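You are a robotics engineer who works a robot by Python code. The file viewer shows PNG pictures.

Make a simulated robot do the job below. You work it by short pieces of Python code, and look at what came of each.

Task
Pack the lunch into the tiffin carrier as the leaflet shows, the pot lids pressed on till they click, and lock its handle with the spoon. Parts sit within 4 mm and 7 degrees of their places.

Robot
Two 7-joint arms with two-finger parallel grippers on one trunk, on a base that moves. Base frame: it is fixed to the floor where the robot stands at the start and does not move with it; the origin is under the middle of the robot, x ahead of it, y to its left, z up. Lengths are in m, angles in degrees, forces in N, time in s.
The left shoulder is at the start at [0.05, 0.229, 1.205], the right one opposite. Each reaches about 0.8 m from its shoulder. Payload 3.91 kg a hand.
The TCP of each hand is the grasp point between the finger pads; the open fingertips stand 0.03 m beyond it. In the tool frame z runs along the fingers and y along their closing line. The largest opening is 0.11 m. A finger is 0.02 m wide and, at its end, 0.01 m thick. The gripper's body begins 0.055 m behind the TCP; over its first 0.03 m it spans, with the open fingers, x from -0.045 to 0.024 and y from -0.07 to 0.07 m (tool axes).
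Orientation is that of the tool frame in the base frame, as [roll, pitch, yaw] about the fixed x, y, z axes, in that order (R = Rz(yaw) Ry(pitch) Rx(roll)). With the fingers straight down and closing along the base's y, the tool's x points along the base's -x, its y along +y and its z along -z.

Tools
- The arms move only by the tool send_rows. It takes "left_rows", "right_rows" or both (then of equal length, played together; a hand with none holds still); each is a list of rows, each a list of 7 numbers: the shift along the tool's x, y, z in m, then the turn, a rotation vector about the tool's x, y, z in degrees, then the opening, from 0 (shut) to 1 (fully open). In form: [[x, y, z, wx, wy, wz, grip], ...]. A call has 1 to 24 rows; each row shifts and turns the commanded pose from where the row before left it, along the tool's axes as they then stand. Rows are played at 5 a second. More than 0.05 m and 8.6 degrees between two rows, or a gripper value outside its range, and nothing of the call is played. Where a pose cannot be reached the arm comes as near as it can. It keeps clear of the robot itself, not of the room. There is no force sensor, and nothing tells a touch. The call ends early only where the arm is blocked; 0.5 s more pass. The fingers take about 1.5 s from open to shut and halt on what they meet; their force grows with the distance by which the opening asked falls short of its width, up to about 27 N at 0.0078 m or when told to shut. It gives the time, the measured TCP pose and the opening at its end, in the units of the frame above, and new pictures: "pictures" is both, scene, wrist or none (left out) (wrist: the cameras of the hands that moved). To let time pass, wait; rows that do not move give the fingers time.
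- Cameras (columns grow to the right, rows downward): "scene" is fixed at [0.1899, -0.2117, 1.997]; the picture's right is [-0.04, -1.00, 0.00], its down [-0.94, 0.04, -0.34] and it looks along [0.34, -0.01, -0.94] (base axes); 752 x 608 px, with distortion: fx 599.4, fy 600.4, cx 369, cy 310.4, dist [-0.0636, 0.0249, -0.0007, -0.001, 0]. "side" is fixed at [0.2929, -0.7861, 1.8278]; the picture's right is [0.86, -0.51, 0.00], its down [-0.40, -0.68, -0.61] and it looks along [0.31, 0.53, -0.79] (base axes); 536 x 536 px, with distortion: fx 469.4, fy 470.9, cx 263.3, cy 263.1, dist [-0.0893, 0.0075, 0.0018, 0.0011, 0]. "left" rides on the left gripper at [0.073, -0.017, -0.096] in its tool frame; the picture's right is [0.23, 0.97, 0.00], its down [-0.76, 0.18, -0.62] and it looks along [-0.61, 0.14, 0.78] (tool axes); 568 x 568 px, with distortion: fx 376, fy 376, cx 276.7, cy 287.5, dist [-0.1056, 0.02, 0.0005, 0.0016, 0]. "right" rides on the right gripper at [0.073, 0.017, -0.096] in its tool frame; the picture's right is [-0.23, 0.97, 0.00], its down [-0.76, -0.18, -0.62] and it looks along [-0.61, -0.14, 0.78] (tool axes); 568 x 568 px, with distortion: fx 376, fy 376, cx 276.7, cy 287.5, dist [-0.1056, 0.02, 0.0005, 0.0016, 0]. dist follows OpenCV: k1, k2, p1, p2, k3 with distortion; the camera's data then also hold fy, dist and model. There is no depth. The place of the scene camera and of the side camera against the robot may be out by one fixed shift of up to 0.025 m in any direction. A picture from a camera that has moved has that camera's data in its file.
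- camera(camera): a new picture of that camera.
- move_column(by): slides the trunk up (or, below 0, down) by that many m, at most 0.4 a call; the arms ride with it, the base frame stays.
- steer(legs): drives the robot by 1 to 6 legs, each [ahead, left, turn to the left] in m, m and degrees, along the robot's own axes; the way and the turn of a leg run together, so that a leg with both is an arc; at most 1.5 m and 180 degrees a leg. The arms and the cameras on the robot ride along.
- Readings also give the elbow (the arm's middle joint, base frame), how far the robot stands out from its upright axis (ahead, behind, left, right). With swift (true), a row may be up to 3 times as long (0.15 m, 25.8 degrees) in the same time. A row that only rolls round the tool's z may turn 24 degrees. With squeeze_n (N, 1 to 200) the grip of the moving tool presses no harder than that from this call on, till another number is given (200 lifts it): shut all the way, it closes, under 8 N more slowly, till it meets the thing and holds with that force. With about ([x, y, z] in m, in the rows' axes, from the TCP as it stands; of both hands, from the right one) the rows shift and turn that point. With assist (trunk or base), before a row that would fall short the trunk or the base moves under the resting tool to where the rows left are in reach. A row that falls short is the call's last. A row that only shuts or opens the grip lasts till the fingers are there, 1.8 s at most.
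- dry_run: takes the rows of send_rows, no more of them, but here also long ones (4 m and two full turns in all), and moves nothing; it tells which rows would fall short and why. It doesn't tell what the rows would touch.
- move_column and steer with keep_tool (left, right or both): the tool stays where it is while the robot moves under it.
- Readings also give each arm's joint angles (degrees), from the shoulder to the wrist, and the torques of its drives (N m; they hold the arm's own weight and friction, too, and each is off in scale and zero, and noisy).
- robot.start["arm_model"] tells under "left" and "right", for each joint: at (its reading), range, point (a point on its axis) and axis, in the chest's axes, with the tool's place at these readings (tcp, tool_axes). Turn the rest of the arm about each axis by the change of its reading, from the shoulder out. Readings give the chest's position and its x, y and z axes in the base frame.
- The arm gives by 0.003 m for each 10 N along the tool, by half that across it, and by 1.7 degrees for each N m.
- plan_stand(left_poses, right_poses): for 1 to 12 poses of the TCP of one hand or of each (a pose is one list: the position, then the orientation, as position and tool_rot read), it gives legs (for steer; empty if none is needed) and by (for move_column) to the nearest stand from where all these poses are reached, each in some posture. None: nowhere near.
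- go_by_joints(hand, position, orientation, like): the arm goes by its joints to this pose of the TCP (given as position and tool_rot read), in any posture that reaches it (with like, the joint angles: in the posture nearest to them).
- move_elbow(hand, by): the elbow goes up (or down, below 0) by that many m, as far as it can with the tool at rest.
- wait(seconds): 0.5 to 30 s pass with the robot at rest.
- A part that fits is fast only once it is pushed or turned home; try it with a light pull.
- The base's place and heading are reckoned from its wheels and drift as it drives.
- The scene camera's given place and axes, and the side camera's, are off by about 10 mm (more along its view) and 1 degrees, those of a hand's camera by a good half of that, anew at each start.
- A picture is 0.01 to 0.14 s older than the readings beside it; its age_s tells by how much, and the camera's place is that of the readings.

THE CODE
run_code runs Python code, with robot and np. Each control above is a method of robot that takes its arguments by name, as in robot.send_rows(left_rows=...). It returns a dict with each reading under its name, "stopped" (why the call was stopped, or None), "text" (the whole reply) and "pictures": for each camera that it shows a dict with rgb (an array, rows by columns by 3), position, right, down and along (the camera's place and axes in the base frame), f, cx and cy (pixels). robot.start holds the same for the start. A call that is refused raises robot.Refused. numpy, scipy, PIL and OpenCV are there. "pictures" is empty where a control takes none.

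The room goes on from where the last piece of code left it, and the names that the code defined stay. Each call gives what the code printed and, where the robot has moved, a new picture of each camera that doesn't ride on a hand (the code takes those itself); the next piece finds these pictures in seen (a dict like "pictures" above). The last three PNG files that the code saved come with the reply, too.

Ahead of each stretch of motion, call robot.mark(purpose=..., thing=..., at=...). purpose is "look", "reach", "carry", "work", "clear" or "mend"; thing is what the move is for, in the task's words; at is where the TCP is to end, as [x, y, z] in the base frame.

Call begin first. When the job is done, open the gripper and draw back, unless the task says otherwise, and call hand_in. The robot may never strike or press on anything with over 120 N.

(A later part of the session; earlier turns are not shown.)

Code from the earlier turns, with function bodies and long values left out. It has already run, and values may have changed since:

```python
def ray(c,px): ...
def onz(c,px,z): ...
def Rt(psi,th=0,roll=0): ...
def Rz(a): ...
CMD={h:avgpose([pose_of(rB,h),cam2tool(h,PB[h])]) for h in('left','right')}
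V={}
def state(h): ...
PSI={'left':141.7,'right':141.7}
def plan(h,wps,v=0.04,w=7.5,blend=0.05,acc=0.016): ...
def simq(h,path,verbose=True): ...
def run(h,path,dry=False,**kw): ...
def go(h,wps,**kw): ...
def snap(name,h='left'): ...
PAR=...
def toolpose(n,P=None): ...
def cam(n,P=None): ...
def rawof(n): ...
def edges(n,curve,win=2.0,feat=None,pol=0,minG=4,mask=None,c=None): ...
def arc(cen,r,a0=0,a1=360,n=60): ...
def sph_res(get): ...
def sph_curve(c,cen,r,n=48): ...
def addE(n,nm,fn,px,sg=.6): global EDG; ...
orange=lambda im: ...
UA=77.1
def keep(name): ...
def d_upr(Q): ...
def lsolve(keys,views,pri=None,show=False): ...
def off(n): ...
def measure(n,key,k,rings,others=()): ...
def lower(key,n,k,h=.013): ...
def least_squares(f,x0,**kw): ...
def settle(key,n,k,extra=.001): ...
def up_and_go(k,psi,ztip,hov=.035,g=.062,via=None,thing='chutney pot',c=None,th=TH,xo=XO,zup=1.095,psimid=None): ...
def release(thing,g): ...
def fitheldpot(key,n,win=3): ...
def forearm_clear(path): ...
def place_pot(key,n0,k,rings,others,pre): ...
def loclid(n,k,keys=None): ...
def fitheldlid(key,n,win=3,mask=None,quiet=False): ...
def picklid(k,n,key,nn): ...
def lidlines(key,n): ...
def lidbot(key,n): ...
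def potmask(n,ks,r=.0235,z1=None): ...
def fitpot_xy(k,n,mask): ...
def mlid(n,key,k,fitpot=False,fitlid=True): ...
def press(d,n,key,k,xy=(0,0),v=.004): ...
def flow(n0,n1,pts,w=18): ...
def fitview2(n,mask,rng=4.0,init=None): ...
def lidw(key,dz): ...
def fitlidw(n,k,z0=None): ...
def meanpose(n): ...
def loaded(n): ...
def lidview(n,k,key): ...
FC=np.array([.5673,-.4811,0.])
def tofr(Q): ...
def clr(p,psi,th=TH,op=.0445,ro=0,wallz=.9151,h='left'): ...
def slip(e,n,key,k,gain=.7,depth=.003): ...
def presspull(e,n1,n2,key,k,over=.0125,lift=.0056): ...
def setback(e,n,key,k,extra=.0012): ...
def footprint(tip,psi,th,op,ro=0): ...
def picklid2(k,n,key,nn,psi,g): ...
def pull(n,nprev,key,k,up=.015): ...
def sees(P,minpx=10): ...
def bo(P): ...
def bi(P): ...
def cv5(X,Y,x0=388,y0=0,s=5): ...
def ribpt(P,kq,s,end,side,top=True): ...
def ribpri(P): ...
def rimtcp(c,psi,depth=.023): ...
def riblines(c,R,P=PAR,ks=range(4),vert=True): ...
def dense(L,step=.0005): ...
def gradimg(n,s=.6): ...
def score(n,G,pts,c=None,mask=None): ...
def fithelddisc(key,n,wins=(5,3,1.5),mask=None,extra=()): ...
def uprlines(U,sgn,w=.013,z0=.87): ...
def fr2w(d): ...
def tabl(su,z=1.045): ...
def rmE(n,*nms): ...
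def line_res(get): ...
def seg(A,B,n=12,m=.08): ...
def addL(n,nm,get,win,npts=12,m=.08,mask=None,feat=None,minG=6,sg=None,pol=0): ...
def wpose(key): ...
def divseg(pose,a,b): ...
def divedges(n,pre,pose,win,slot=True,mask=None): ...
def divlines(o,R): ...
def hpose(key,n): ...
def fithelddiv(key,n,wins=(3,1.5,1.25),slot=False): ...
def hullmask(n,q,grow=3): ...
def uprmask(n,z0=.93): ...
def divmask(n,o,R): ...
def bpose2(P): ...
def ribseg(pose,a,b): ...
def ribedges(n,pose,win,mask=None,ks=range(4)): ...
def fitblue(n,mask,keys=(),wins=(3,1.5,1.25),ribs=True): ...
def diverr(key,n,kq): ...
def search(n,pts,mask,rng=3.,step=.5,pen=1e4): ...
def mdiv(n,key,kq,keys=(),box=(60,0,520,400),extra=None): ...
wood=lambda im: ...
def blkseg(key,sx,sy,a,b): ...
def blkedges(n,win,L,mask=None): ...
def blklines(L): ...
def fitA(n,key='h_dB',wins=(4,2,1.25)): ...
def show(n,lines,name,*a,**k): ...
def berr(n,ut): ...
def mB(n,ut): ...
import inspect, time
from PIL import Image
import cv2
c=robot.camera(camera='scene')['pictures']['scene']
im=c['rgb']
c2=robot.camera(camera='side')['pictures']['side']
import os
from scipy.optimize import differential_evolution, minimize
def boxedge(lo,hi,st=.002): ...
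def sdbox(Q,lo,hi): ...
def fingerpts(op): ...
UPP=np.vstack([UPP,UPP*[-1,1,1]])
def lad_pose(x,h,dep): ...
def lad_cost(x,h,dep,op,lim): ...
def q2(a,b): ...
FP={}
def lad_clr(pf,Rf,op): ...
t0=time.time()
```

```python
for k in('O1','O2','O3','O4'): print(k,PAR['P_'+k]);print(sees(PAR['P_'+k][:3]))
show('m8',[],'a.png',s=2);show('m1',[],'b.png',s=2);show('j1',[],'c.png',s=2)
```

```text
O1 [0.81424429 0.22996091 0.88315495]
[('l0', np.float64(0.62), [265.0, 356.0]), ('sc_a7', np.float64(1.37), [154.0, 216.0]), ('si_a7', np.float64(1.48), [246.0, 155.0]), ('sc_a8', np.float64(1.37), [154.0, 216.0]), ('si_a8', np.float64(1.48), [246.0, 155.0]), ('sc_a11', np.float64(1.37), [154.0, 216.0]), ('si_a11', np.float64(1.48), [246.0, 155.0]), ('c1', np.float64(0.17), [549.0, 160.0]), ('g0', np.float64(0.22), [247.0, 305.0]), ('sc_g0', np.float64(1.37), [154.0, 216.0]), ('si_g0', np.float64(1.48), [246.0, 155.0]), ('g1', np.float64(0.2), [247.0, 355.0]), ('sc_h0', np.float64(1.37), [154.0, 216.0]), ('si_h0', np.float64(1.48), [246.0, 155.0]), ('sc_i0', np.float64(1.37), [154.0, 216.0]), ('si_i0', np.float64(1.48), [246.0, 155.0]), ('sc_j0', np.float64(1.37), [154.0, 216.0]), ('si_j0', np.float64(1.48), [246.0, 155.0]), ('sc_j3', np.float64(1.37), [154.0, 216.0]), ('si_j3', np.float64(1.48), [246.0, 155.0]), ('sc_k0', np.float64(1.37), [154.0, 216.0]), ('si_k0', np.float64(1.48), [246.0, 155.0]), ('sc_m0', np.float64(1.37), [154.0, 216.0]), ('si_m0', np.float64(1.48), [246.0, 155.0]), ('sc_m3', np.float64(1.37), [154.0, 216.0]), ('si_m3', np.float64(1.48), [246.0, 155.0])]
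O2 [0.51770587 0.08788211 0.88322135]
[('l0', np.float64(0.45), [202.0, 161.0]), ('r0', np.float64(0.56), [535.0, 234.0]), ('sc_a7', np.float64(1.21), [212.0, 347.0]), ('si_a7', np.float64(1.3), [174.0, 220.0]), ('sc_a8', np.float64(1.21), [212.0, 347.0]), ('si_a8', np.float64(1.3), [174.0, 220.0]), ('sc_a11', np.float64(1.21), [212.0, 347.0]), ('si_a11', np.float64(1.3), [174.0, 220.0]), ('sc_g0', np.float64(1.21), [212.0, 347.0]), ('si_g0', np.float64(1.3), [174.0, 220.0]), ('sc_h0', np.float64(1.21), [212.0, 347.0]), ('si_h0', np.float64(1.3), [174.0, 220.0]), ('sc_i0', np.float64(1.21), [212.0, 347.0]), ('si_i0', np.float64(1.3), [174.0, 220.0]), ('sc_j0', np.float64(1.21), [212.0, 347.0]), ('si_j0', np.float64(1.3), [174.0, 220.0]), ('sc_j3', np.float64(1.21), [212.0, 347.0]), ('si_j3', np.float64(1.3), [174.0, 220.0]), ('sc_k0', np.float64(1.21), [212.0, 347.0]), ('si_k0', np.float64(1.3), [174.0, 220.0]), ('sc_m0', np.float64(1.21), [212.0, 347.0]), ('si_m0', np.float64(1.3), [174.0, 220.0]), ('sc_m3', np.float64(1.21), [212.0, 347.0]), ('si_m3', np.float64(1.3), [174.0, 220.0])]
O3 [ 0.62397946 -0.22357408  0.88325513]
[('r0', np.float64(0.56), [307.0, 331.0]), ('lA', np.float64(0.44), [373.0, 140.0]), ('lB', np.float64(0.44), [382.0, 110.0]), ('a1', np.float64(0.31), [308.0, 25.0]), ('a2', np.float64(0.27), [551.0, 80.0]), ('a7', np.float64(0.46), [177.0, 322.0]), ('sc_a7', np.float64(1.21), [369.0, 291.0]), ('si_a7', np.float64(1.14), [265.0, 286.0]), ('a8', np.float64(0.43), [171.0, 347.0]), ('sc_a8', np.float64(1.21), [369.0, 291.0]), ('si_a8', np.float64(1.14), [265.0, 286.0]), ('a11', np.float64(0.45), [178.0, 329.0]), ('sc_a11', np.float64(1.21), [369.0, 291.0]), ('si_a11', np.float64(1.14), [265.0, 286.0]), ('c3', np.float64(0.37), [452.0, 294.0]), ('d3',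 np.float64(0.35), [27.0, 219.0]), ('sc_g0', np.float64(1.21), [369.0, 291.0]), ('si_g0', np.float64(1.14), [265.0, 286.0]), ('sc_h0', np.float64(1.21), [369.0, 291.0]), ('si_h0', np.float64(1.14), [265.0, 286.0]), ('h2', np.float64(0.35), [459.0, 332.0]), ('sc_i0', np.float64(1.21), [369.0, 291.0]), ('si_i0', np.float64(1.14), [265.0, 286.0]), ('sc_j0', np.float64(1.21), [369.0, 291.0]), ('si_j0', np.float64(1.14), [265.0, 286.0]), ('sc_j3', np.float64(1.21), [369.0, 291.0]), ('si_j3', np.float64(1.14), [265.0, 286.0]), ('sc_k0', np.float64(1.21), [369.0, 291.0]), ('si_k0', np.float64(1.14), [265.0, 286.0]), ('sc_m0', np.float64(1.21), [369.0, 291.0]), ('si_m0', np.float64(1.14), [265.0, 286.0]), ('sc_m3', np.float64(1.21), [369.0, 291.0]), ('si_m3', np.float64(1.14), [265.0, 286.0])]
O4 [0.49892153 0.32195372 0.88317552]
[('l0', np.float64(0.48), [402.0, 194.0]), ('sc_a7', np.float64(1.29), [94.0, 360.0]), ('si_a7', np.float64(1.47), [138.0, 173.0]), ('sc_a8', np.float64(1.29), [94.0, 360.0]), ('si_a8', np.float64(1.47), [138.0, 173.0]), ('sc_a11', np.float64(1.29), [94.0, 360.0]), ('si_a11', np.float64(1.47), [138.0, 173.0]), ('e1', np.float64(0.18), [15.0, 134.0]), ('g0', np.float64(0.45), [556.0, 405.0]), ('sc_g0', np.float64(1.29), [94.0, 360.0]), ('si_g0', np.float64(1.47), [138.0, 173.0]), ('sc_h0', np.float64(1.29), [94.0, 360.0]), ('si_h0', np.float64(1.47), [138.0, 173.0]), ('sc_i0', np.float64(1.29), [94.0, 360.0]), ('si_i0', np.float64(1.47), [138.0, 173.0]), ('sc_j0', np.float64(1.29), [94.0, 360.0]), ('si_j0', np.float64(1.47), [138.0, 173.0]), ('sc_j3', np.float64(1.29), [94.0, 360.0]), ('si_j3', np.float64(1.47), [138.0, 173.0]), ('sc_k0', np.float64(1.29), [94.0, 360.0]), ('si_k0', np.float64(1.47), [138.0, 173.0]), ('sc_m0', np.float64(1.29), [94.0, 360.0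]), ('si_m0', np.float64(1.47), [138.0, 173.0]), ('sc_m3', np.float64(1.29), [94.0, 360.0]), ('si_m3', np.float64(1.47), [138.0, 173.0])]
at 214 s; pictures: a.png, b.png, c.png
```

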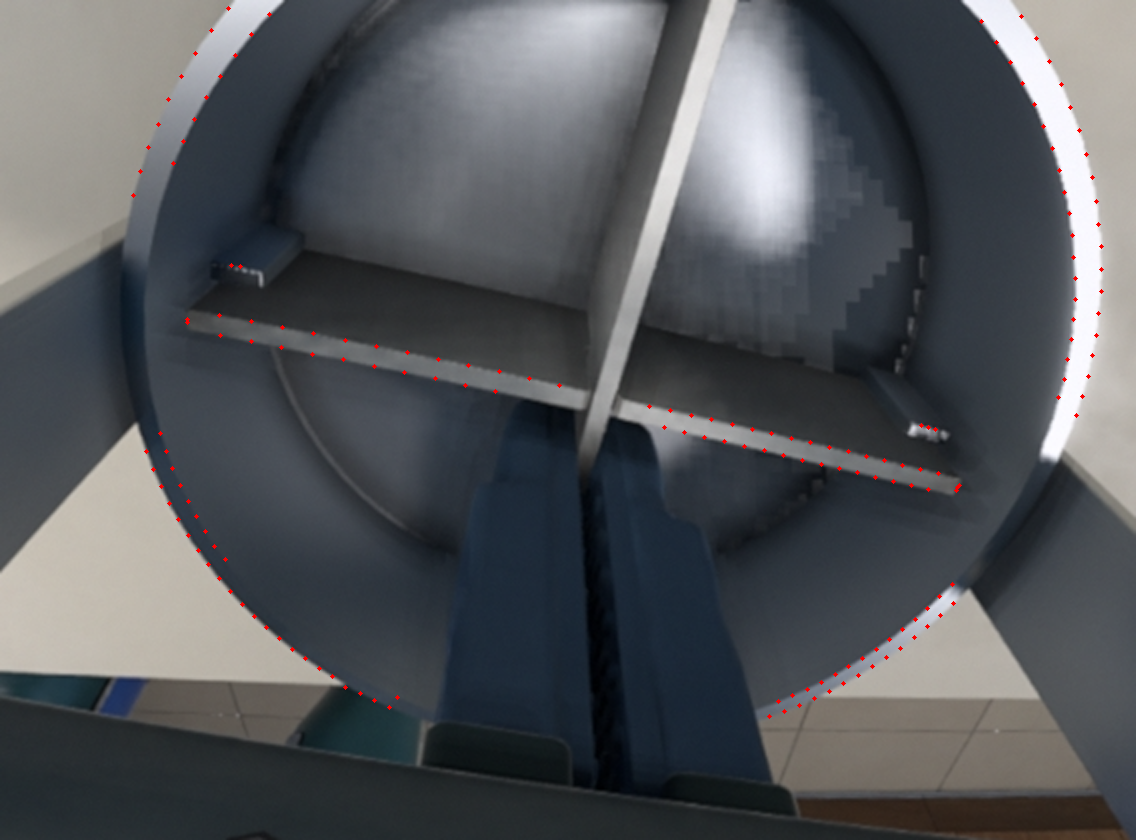

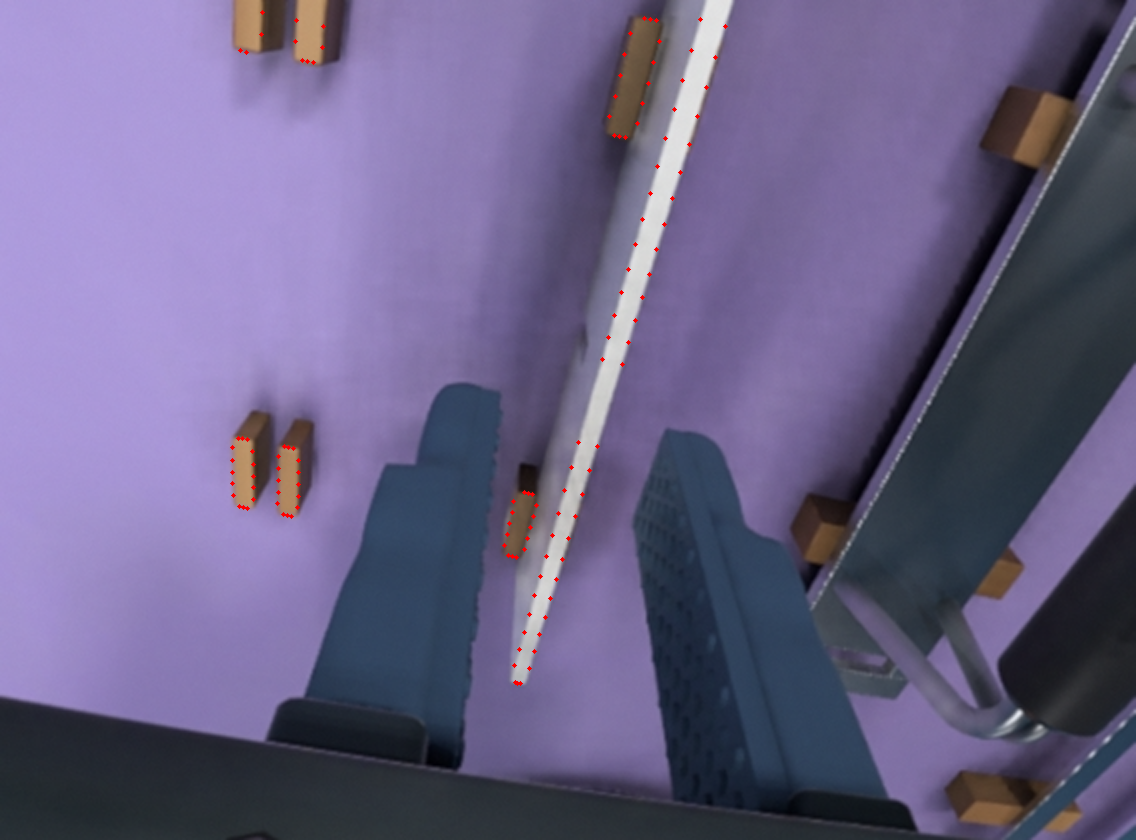

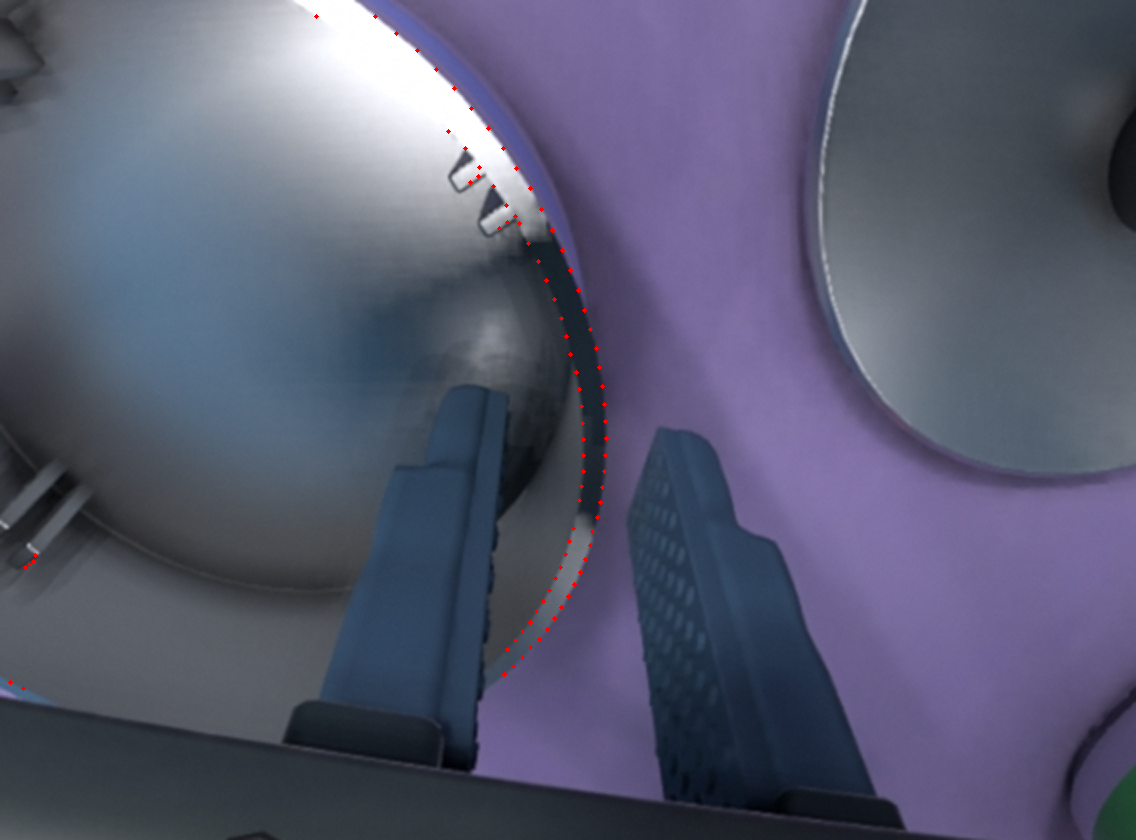

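```python
print({k:np.round(v,4) for k,v in PAR.items() if not k.startswith('v_') and np.size(v)<7 and k[:2] in('dA','dB','bl','by','O_','or','Or','ti','r_')})
ims=[]
for n,(x,y) in(('r0',(307,331)),('c3',(452,294)),('h2',(459,332)),('lA',(373,140))):
    im=rawof(n);ims.append(cv2.resize(im[y-70:y+70,x-70:x+70],None,fx=4,fy=4,interpolation=cv2.INTER_CUBIC))
Image.fromarray(np.vstack([np.hstack(ims[:2]),np.hstack(ims[2:])])).save('a.png')
```

```text
(n, curve, win=2.0, feat=None, pol=0, minG=4, mask=None, c=None)
{'tier_r': array([0.0644, 0.0613]), 'blue': array([0.7704, 0.0119, 0.9157]), 'byaw': array([-0.065]), 'dA': array([ 0.7064, -0.1229,  0.9011,  4.6743]), 'dB': array([ 0.6518, -0.1205,  0.9012,  4.6739]), 'blue2': array([ 0.5675, -0.4807,  0.961 ]), 'byaw2': array([1.3378]), 'blk': array([0.0399, 0.0078, 0.0023, 0.0064, 0.8764]), 'blkA': array([ 0.7065, -0.1223,  4.6717]), 'blkB': array([ 0.6516, -0.1201,  4.6732]), 'dA2': array([ 0.5683, -0.4803,  0.9512,  4.4797])}
at 214 s; pictures: a.png
```

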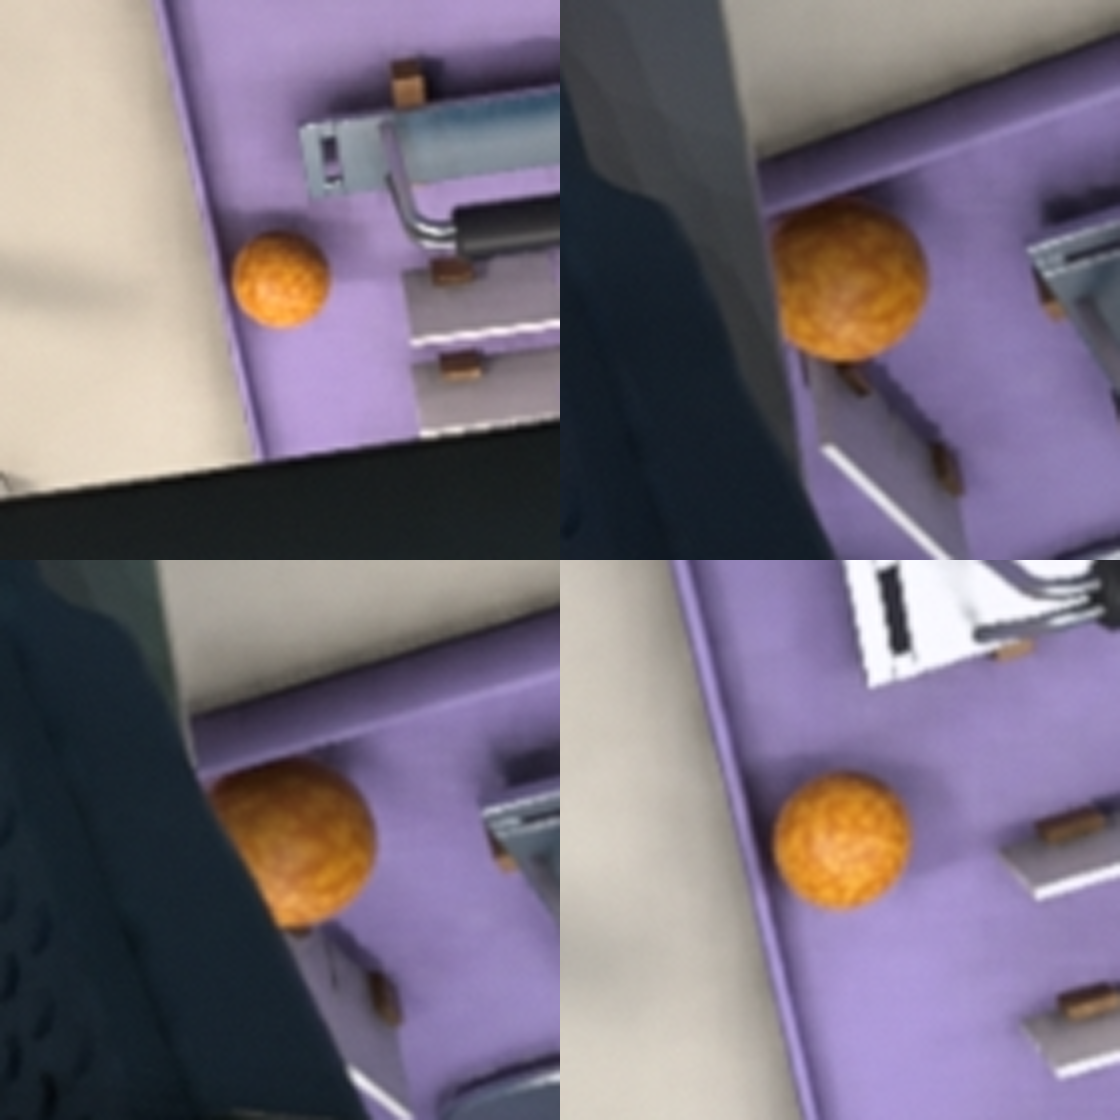

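```python
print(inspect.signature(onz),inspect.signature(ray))
c=cam('h2')
b=onz(c,[489,300.75],.8653);print(b)
for z in(.872,.875,.878,.881,.884): print(z,onz(c,[489,285.75],z))
c=cam('lA');
for z in(.872,.875,.878,.881,.884): print(z,onz(c,[303+742/4,70+(840-560)/4],z),onz(c,[303+756/4,70+(840-560)/4],z))
print(PAR.keys().__len__(),[k for k in PAR if not k.startswith(('v_','P_'))])
```

```text
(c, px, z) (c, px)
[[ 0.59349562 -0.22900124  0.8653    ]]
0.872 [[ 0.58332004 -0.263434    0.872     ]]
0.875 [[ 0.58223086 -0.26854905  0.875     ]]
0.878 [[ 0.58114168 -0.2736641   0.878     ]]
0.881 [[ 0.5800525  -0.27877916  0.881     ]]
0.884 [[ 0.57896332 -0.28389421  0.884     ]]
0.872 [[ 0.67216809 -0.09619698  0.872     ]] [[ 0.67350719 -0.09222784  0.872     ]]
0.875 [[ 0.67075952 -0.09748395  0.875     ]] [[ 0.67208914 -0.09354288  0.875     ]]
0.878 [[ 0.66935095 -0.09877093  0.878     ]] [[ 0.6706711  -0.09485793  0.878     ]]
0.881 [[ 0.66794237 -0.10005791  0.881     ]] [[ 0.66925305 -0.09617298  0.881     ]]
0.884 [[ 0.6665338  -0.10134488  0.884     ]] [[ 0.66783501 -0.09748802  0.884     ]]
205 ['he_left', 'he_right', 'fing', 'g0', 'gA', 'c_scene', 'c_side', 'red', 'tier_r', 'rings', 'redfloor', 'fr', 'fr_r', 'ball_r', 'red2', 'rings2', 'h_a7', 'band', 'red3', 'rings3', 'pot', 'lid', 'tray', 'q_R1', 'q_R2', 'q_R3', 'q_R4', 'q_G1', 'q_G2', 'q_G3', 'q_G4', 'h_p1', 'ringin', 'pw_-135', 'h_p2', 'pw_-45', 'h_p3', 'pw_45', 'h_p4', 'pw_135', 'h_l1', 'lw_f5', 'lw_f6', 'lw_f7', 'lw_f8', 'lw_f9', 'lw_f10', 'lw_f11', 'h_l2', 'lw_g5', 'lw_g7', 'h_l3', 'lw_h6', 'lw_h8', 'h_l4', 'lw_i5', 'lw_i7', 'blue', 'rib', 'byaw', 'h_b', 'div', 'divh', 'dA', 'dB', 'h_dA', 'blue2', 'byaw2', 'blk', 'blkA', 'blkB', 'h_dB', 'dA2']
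at 214 s; pictures: none, as the robot has not moved
```

```python
release('divider',.016)
r=up_and_go(None,372,.8832-.003,hov=.032,g=.052,thing='laddoo',c=PAR['P_O3'],th=0,xo=-.0055,zup=1.10)
snap('n0');PAR['v_n0']=np.zeros(6)
print(PAR['ball_r'])
show('n0',[sph_curve(cam('n0'),PAR['P_O3'],.0176)],'a.png',s=2)
```

```text
t=214.9 read-cmd [-0.1  -2.98  1.53  0.05  0.19  0.27] open 0.0161 q [95.9, 9.3, -109.9, 71.7, -77.9, 74.1, 84.9] chestz 1.2068 ["left joints allow a turn about the tool's z of: [250.0, -90.0]"]
rows 13 err 0.0 minmargin [57. 33. 28. 33. 74. 28. 70.] end [ 102.   56. -119.  110.  -90.   70.  102.]
t=217.9 read-cmd [ 0.04 -0.07 -1.2   0.08  0.12  0.1 ] open 0.052 q [101.5, 56.4, -118.3, 109.9, -90.2, 70.3, 102.4] chestz 1.2052 ["left joints allow a turn about the tool's z of: [270.0, -70.0]"]
n0 cam-cmd [-1.23  0.12 -0.66  0.01  0.03  0.1 ]
[0.01754369]
at 218 s; pictures: scene, side, a.png
```

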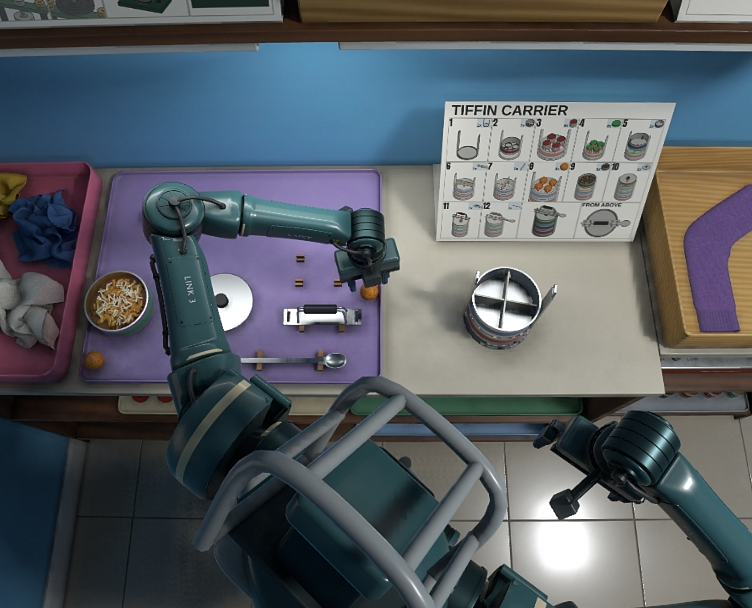

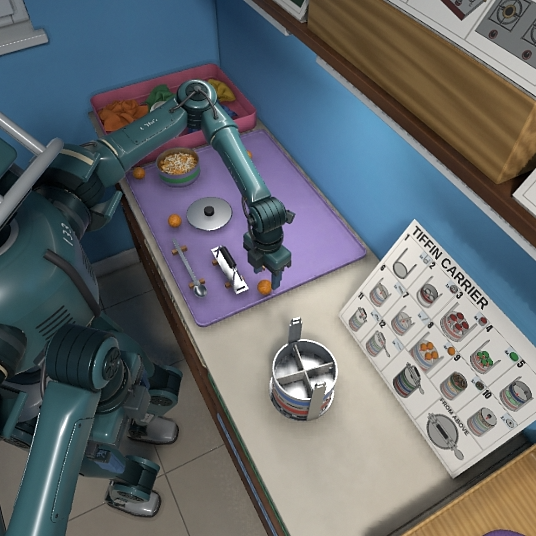

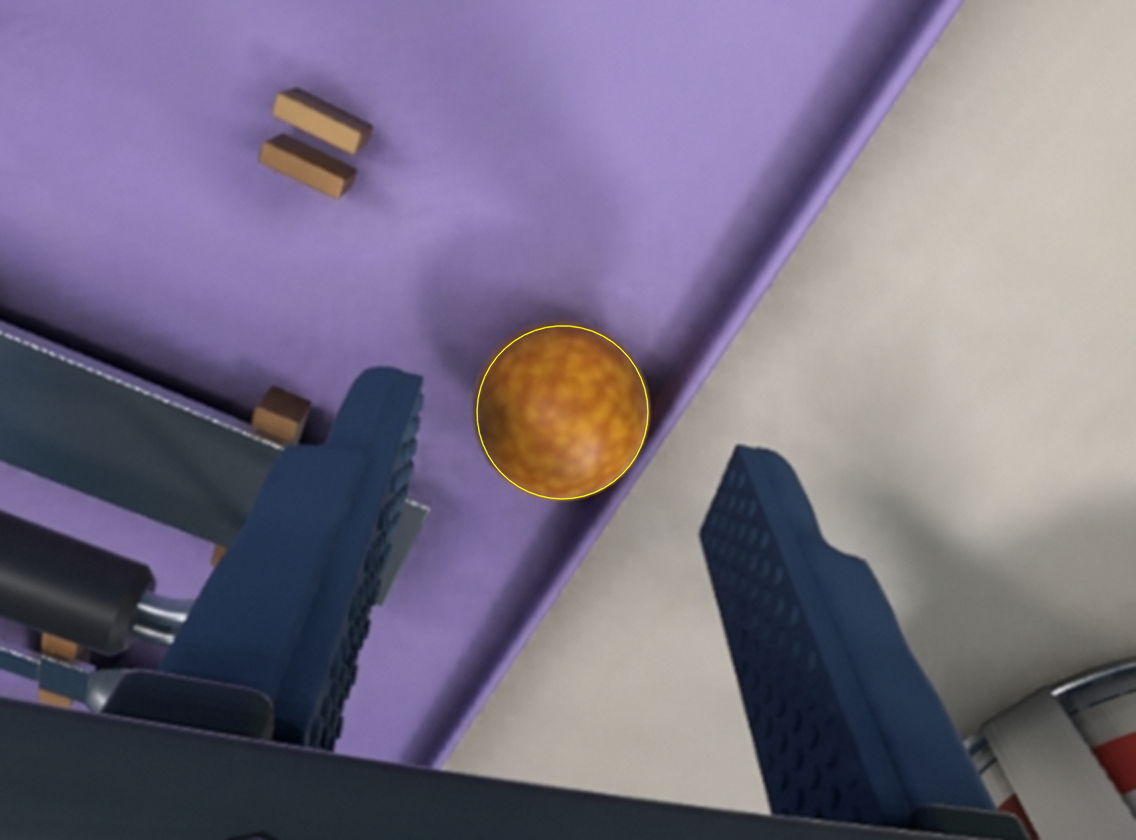

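```python
keep('n0')
RB=.01755
def fitball(n,key,zprior=None,mask=None,wins=(5,2,1.5),sd=.0006):
    for w in wins:
        c=cam(n);px=edges(n,sph_curve(c,PAR[key],RB,72),w,feat=orange,pol=0,minG=3,mask=mask)
        addE(n,key,sph_res(lambda P:(P[key],RB)),px,sg=.4)
        lsolve([key],[n],pri=(None if zprior is None else lambda P:(P[key][2]-zprior)/sd))
    p,Rr=toolpose(n);return PAR[key].round(4),((PAR[key]-p)@Rr*1000).round(2),len(px)
PAR['b3']=PAR['P_O3'].copy();print(fitball('n0','b3'));print(fitball('n0','b3',.883),off('n0'))
c=cam('n0')
for z in(.872,.875,.878): print(z,onz(c,[[962/2,2/2],[665/2,436/2],[443/2,768/2]],z).round(4).tolist())
c=cam('h2');print(onz(c,[489,285.75],.859))
for z in(.872,.875,.878): print(z,onz(c,[489,300.75],z))
show('n0',[sph_curve(cam('n0'),PAR['b3'],RB)],'a.png',box=(200,130,400,290),s=6)
```

```text
(array([ 0.6256, -0.2224,  0.8868]), array([-3.2 , -0.71, 54.81]), 72)
(array([ 0.6255, -0.2224,  0.8864]), array([-3.36, -0.67, 55.17]), 72) [ 0.00039734 -0.00001767  0.00062129]
0.872 [[0.7201, -0.2539, 0.872], [0.624, -0.2499, 0.872], [0.4878, -0.2458, 0.872]]
0.875 [[0.7194, -0.2527, 0.875], [0.6252, -0.2488, 0.875], [0.4916, -0.2448, 0.875]]
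0.878 [[0.7187, -0.2515, 0.878], [0.6264, -0.2477, 0.878], [0.4955, -0.2437, 0.878]]
[[ 0.58803982 -0.24126878  0.859     ]]
0.872 [[ 0.59074237 -0.24137797  0.872     ]]
0.875 [[ 0.58950957 -0.24691979  0.875     ]]
0.878 [[ 0.58827678 -0.25246161  0.878     ]]
at 218 s; pictures: a.png
```

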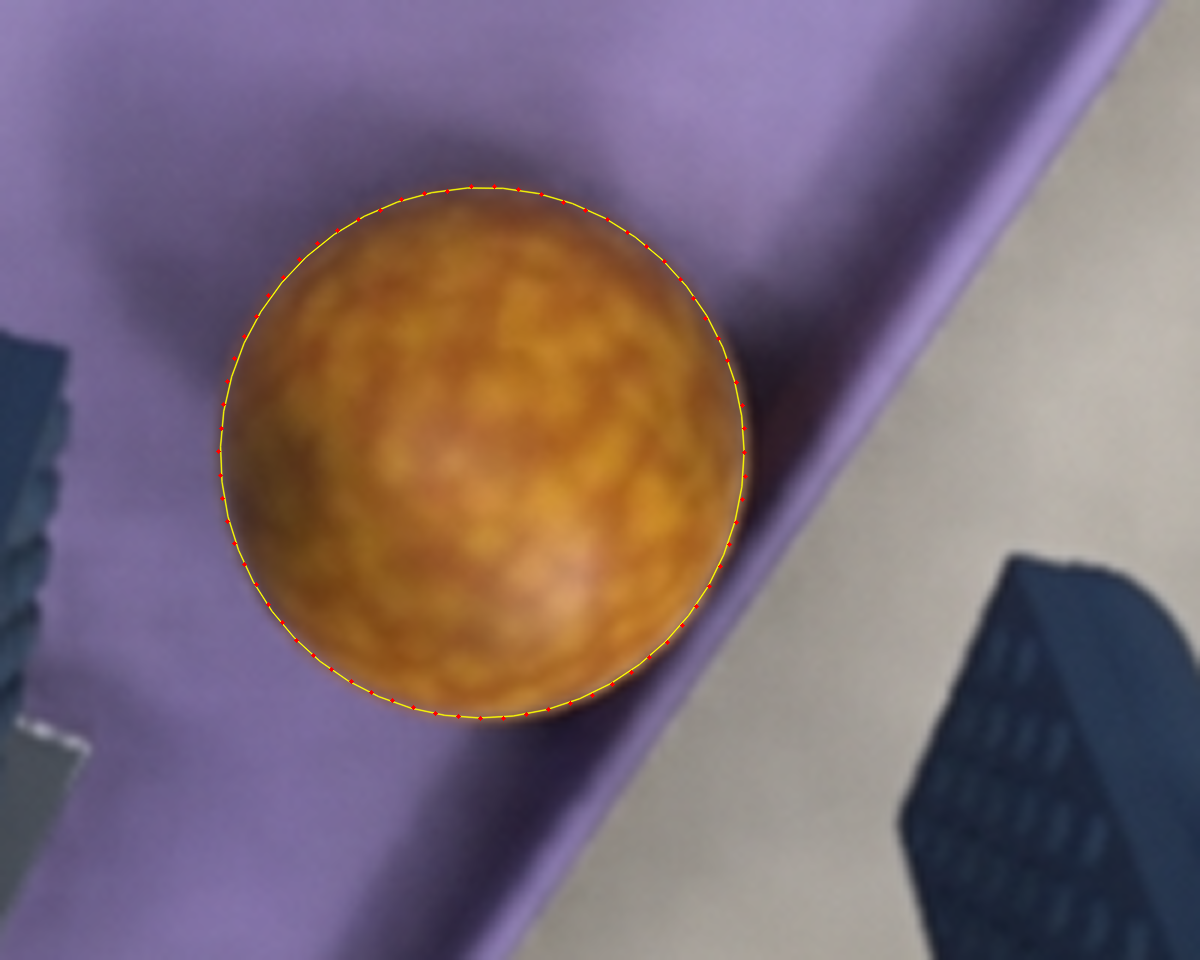

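```python
RB=.018
print(fitball('n0','b3'));print(fitball('n0','b3',.8833,sd=.0002))
def ball_tcp(b,psi,xo=-.0055,dep=.003,th=0,ro=0): return np.asarray(b)-Rt(psi,th,ro)@np.array([xo,0,.03-dep])
pe=ball_tcp(PAR['b3'],372)+off('n0');print(pe,CMD['left'][0])
r=go('left',[dict(p=pe,g=.046,v=.014)],acc=.012)
snap('n1');PAR['v_n1']=np.zeros(6);PAR['b3b']=PAR['b3'].copy();print(fitball('n1','b3b'),off('n1'))
show('n1',[sph_curve(cam('n1'),PAR['b3b'],RB)],'a.png',s=2)
```

```text
(array([ 0.6241, -0.2231,  0.8832]), array([-4.88, -0.28, 58.38]), 72)
(array([ 0.6241, -0.2231,  0.8833]), array([-4.84, -0.28, 58.3 ]), 72)
[ 0.62989265 -0.22199298  0.9109012 ] [ 0.62935928 -0.22243056  0.9422    ]
t=218.9 read-cmd [-0.69 -0.41  0.9   0.08  0.12  0.2 ] open 0.0462 q [100.1, 54.7, -121.6, 108.4, -91.6, 66.1, 102.9] chestz 1.2003 ["left joints allow a turn about the tool's z of: [270.0, -70.0]"]
n1 cam-cmd [-0.52 -1.23  0.14  0.2   0.04  0.2 ]
(array([ 0.624 , -0.2232,  0.8825]), array([-5.47, -0.48, 28.77]), 70) [ 0.00040306  0.00054496 -0.00034555]
at 219 s; pictures: scene, side, a.png
```

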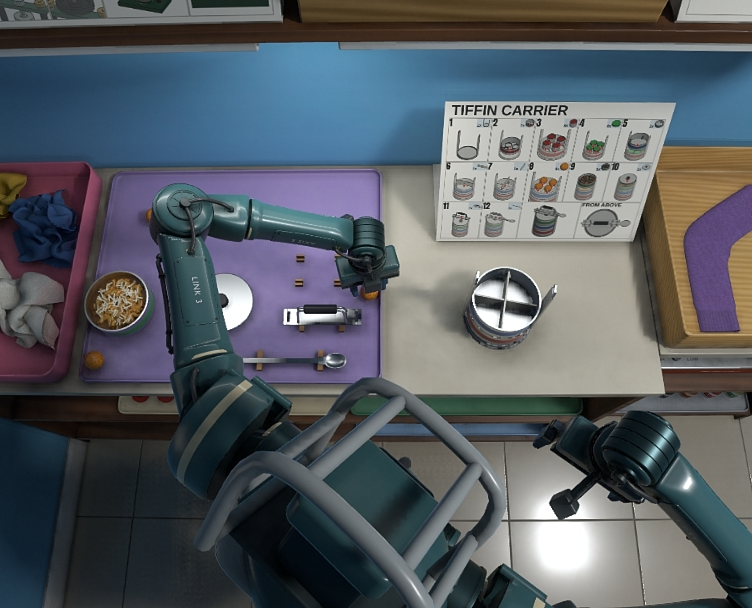

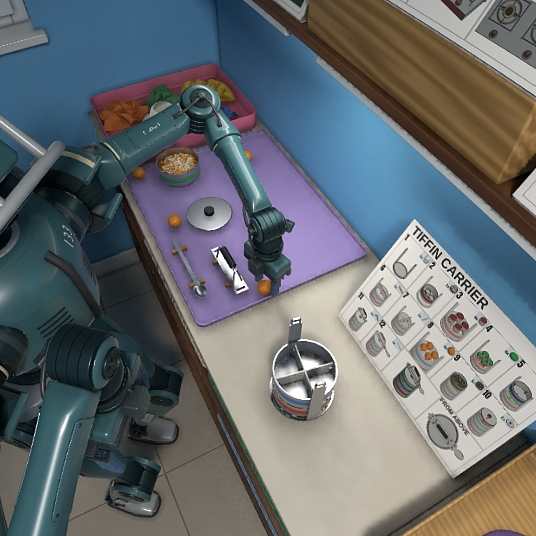

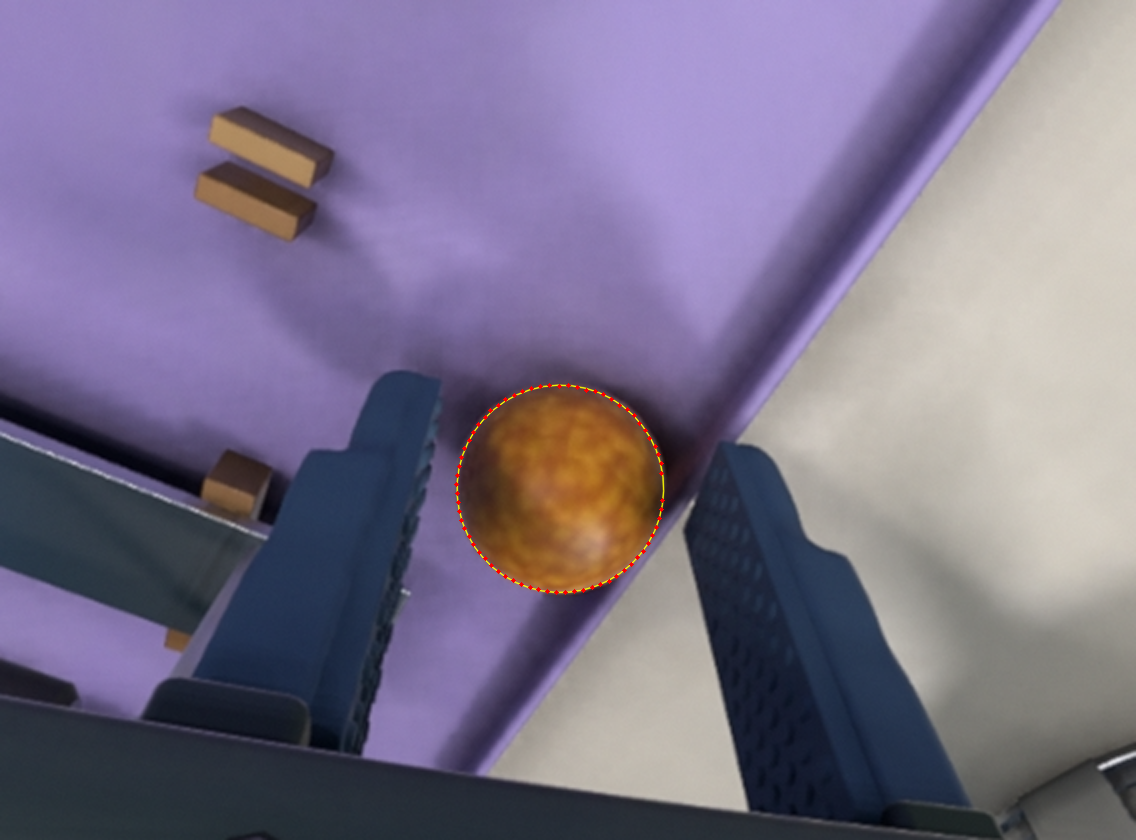

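```python
print(PAR['fing'])
p,ps,th,ro=state('left');ps=372
r=run('left',np.array([np.r_[p-[0,0,.0015],ps,0,0,.042],np.r_[p-[0,0,.0015],ps,0,0,0]]),squeeze_n=9)
snap('n2');PAR['v_n2']=np.zeros(6);PAR['b3b']=PAR['b3'].copy();print(fitball('n2','b3b'),off('n2'))
show('n2',[sph_curve(cam('n2'),PAR['b3b'],RB)],'a.png',box=(180,160,400,340),s=6)
```

```text
[-0.00045063  0.00064582 -0.00004767]
t=220.2 read-cmd [-0.89 -0.11  0.9   0.08  0.12  0.2 ] open 0.0342 q [99.9, 54.6, -121.7, 108.3, -91.7, 66.0, 102.9] chestz 1.2003 ["left joints allow a turn about the tool's z of: [270.0, -70.0]"]
n2 cam-cmd [ 0.   -0.61  1.15  0.13  0.02  0.18]
(array([ 0.6241, -0.2233,  0.8821]), array([-5.59, -0.04, 27.99]), 46) [ 0.00029713  0.00023813 -0.00068346]
at 220 s; pictures: scene, side, a.png
```

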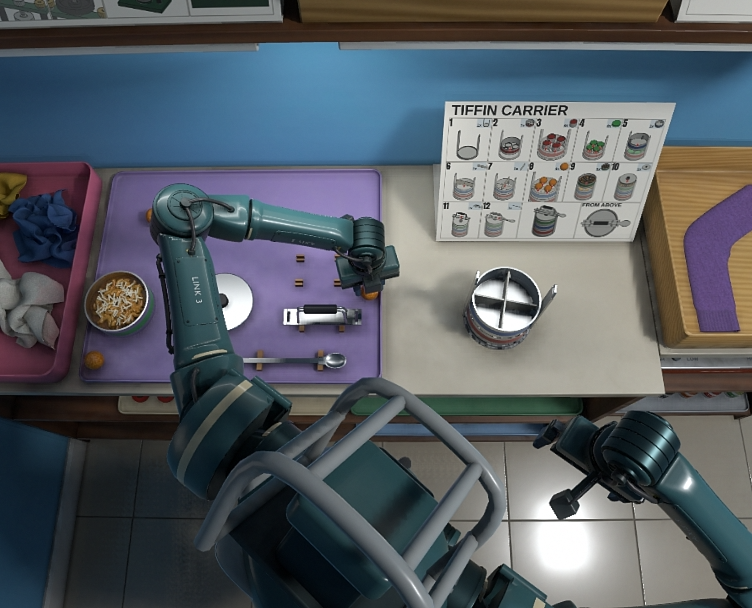

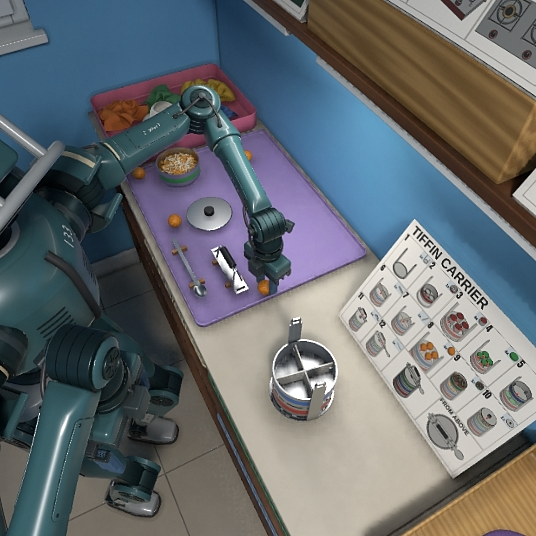

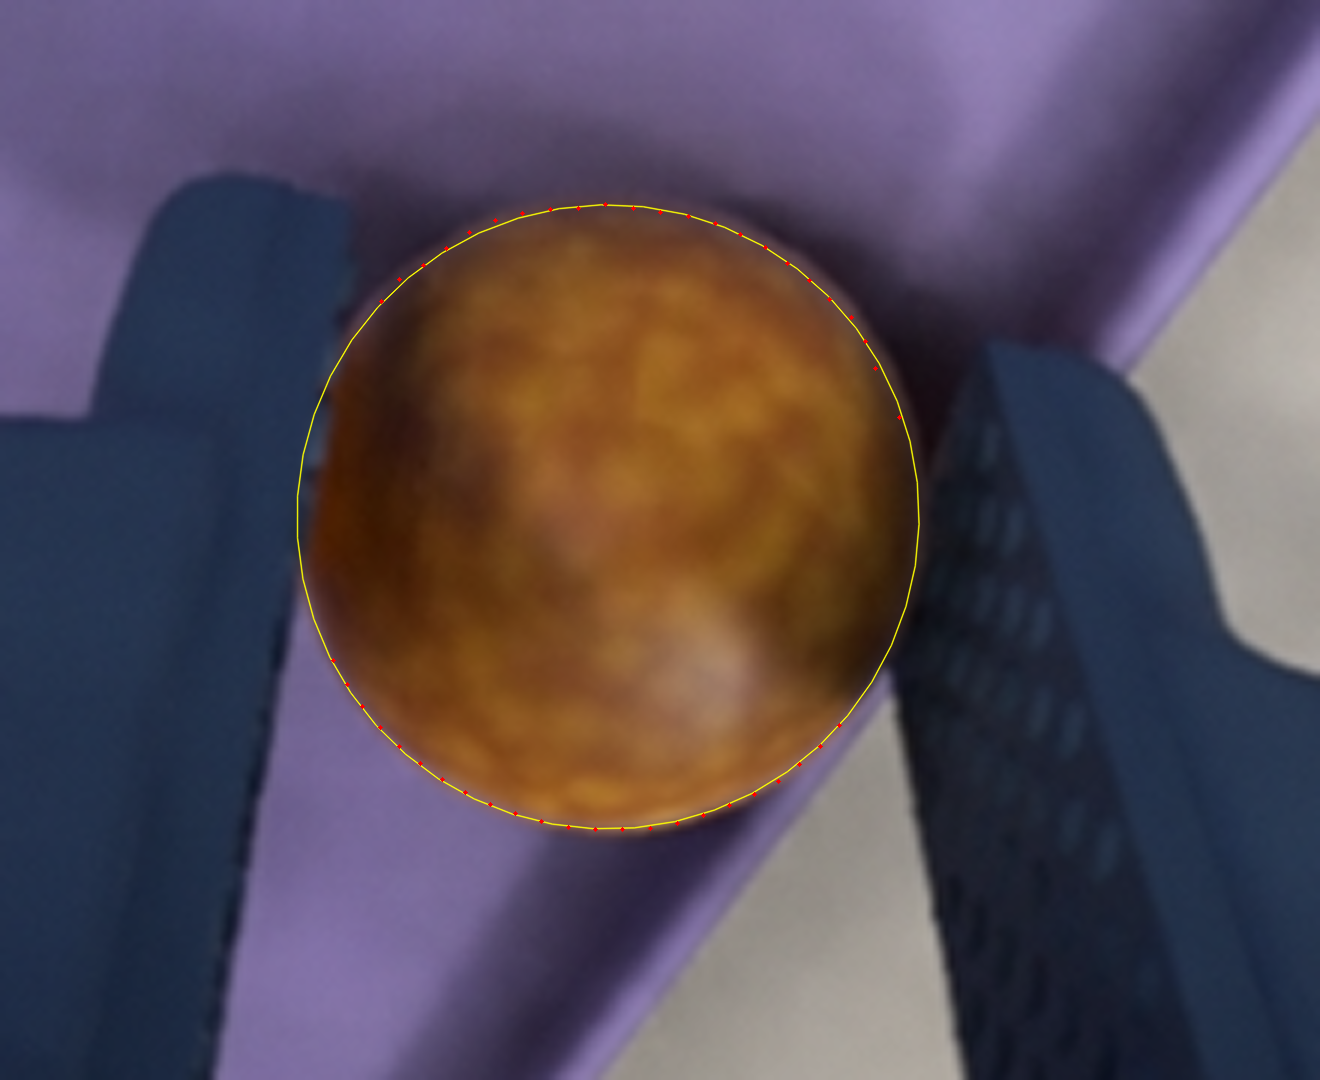

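```python
def lad_clrw(p,Rw,op,su,sv):
    if op not in FP: FP[op]=fingerpts(op)
    Fw=FP[op]@Rw.T+p;Rb=Rz(np.degrees(PAR['byaw2'][0]))
    F=(Fw-np.r_[PAR['blue2'][:2],0])@Rb;A=np.abs(F);D=(Fw-np.r_[PAR['dX'][:2],0])@Rb*[su,sv,1]
    dA=q2(D[:,1]-.00145,D[:,2]-.9512);dB=q2(D[:,0]-.00145,D[:,2]-.9512)
    rib=min(sdbox(A,[.0535,0,.9],[.062,.0049,.938]).min(),sdbox(A,[0,.0535,.9],[.0049,.062,.938]).min())
    w=q2(.0613-np.hypot(F[:,0],F[:,1]),F[:,2]-.961)
    U=(UPP@Rz(UA).T+np.r_[FC[:2],0]-p)@Rw
    b=min(sdbox(U,[-.023,-.055,-.101],[.024,.055,-.055]).min(),sdbox(U,[-.045,-.016,-.1],[-.02,.016,-.058]).min(),sdbox(U,[-.011,-op/2-.017,-.058],[.011,op/2+.017,.002]).min(),sdbox(U,[.03,-.036,-.135],[.102,.004,-.094]).min())
    return np.array([dA,dB,rib,w,b])
PAR['dX']=PAR['dA2'][:2].copy()
def nominal(su,sv): return np.r_[PAR['blue2'][:2],0]+Rz(np.degrees(PAR['byaw2'][0]))@np.array([su*.026,sv*.026,.934])
def lad_posew(x,h,inh,su,sv):
    Rw=Rt(*x[:3]);return nominal(su,sv)+Rz(UA)@np.array([x[3]*su,x[4]*sv,h])-Rw@inh,Rw
def lad_opt(su,sv,ps0,h,inh,op=.0368,lim=.002,hm=.003,seed=1):
    def cost(x):
        c=lad_clrw(*lad_posew(x,h,inh,su,sv),op,su,sv);c[4]-=hm
        return -c.min()*1000+5000*max(0,np.hypot(x[3],x[4])-lim)
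    s=su*sv
    bb=[(ps0-20,ps0+20),(-20,5),(-22,0) if s>0 else(0,22),(-lim,lim),(-lim,lim)]
    r=differential_evolution(cost,bb,popsize=10,maxiter=50,seed=seed,polish=False,tol=0);p,Rw=lad_posew(r.x,h,inh,su,sv)
    print(h,(r.x*[1,1,1,1e3,1e3]).round(1),'open',(lad_clrw(p,Rw,op,su,sv)*1e3).round(1),'held',(lad_clrw(p,Rw,.0342,su,sv)*1e3).round(1));return r.x
INH=np.array([-.0053,0,.0275]);SOL={}
print(FC)
for h in(.002,.006,.010,.014,.018): SOL[h]=lad_opt(1,-1,392,h,INH)
```

```text
[ 0.5673 -0.4811  0.    ]
0.002 [394.1 -10.7   7.6   1.9   0.5] open [-0.4 -0.4  4.7 -0.4  2.7] held [0.6 0.3 6.  0.3 2.7]
0.006 [393.3 -10.2   9.3   1.9   0.4] open [0.  0.  6.7 0.  3.1] held [1.  0.7 7.5 0.6 3.1]
0.01 [391.6  -5.   12.8   2.    0.1] open [0.4 0.4 8.5 0.5 3.4] held [1.3 1.2 9.8 1.  3.4]
0.014 [390.7 -14.9   7.5   1.6   0.5] open [0.7 0.7 8.6 0.7 3.8] held [1.6 1.5 9.8 1.3 3.8]
0.018 [394.9  -7.8  13.6   1.   -1.7] open [ 3.5  2.  10.8  2.   5.2] held [ 3.5  2.9 12.1  2.6  5.2]
at 220 s; pictures: none, as the robot has not moved
```

```python
def lad_carry(x,h,su,sv,inh,hov=.046,via=None,psimid=None,zup=1.112,lift=.07):
    pf,Rw=lad_posew(x,h,inh,su,sv);ax=(-Rw[:,2]+[0,0,1])/2;ax/=ax[2];LAD.update(x=x,h=h,su=su,sv=sv,inh=inh,ax=ax)
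    p0=CMD['left'][0];ps0=PSI['left'];ph=pf+ax*hov
    robot.mark(purpose='carry',thing='laddoo',at=list(map(float,pf)))
    mid=np.r_[(p0[:2]*.42+ph[:2]*.58) if via is None else via,zup+.005]
    path=plan('left',[dict(d=[0,0,lift],v=.03),dict(p=mid,psi=ps0*.35+x[0]*.65 if psimid is None else psimid,th=x[1]*.5,ro=x[2]*.5,b=.08),dict(p=np.r_[ph[:2],zup],psi=x[0],th=x[1],ro=x[2],b=.025),dict(p=ph,v=.03)],v=.047,w=8.3,acc=.02)
    cl=np.array([[*clr(k[:3],k[3],k[4],.0342,k[5],.961),1000*(d_upr(tofr((k[:3]+Rt(*k[3:6])@inh)[None]))-RB)] for k in np.vstack([np.linspace(a,b,4) for a,b in zip(path[:-1],path[1:])])]);print('clear',cl.min(0))
    simq('left',path);return path
LAD={}
x=lad_opt(1,-1,392,.007,INH)
path=lad_carry(x,.007,1,-1,INH)
```

```text
0.007 [392.9 -10.5   9.3   1.9   0.4] open [0.1 0.1 7.5 0.1 3.2] held [1.  0.8 8.2 0.7 3.2]
clear [15.1        33.3        87.8        22.1        23.47562301]
rows 12 err 0.0 minmargin [56. 23. 26. 34. 74. 17. 53.] end [ 102.    0. -117.   52.  -69.   90.  119.]
at 220 s; pictures: none, as the robot has not moved
```

```python
r=run('left',path)
snap('n3');PAR['v_n3']=np.zeros(6)
PAR['bh']=toolpose('n3')[0]+toolpose('n3')[1]@INH;print(fitball('n3','bh'))
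show('n3',[sph_curve(cam('n3'),PAR['bh'],RB),arc(PAR['blue2'],.0644,n=140),arc(PAR['blue2'],.0613,n=140)]+divlines(*wpose('dA2')(PAR)),'a.png',s=2)
```

```text
t=223.0 read-cmd [-0.11 -1.63  2.85  0.01  0.17 -0.1 ] open 0.0342 q [100.7, 0.8, -113.6, 51.9, -71.4, 92.0, 119.1] chestz 1.2014 ["left joints allow a turn about the tool's z of: [290.0, -50.0]"]
n3 cam-cmd [-0.02 -0.75  3.11  0.07 -0.01  0.1 ]
(array([ 0.5985, -0.4655,  0.9898]), array([-4.53, -0.17, 26.81]), 48)
at 223 s; pictures: scene, side, a.png
```

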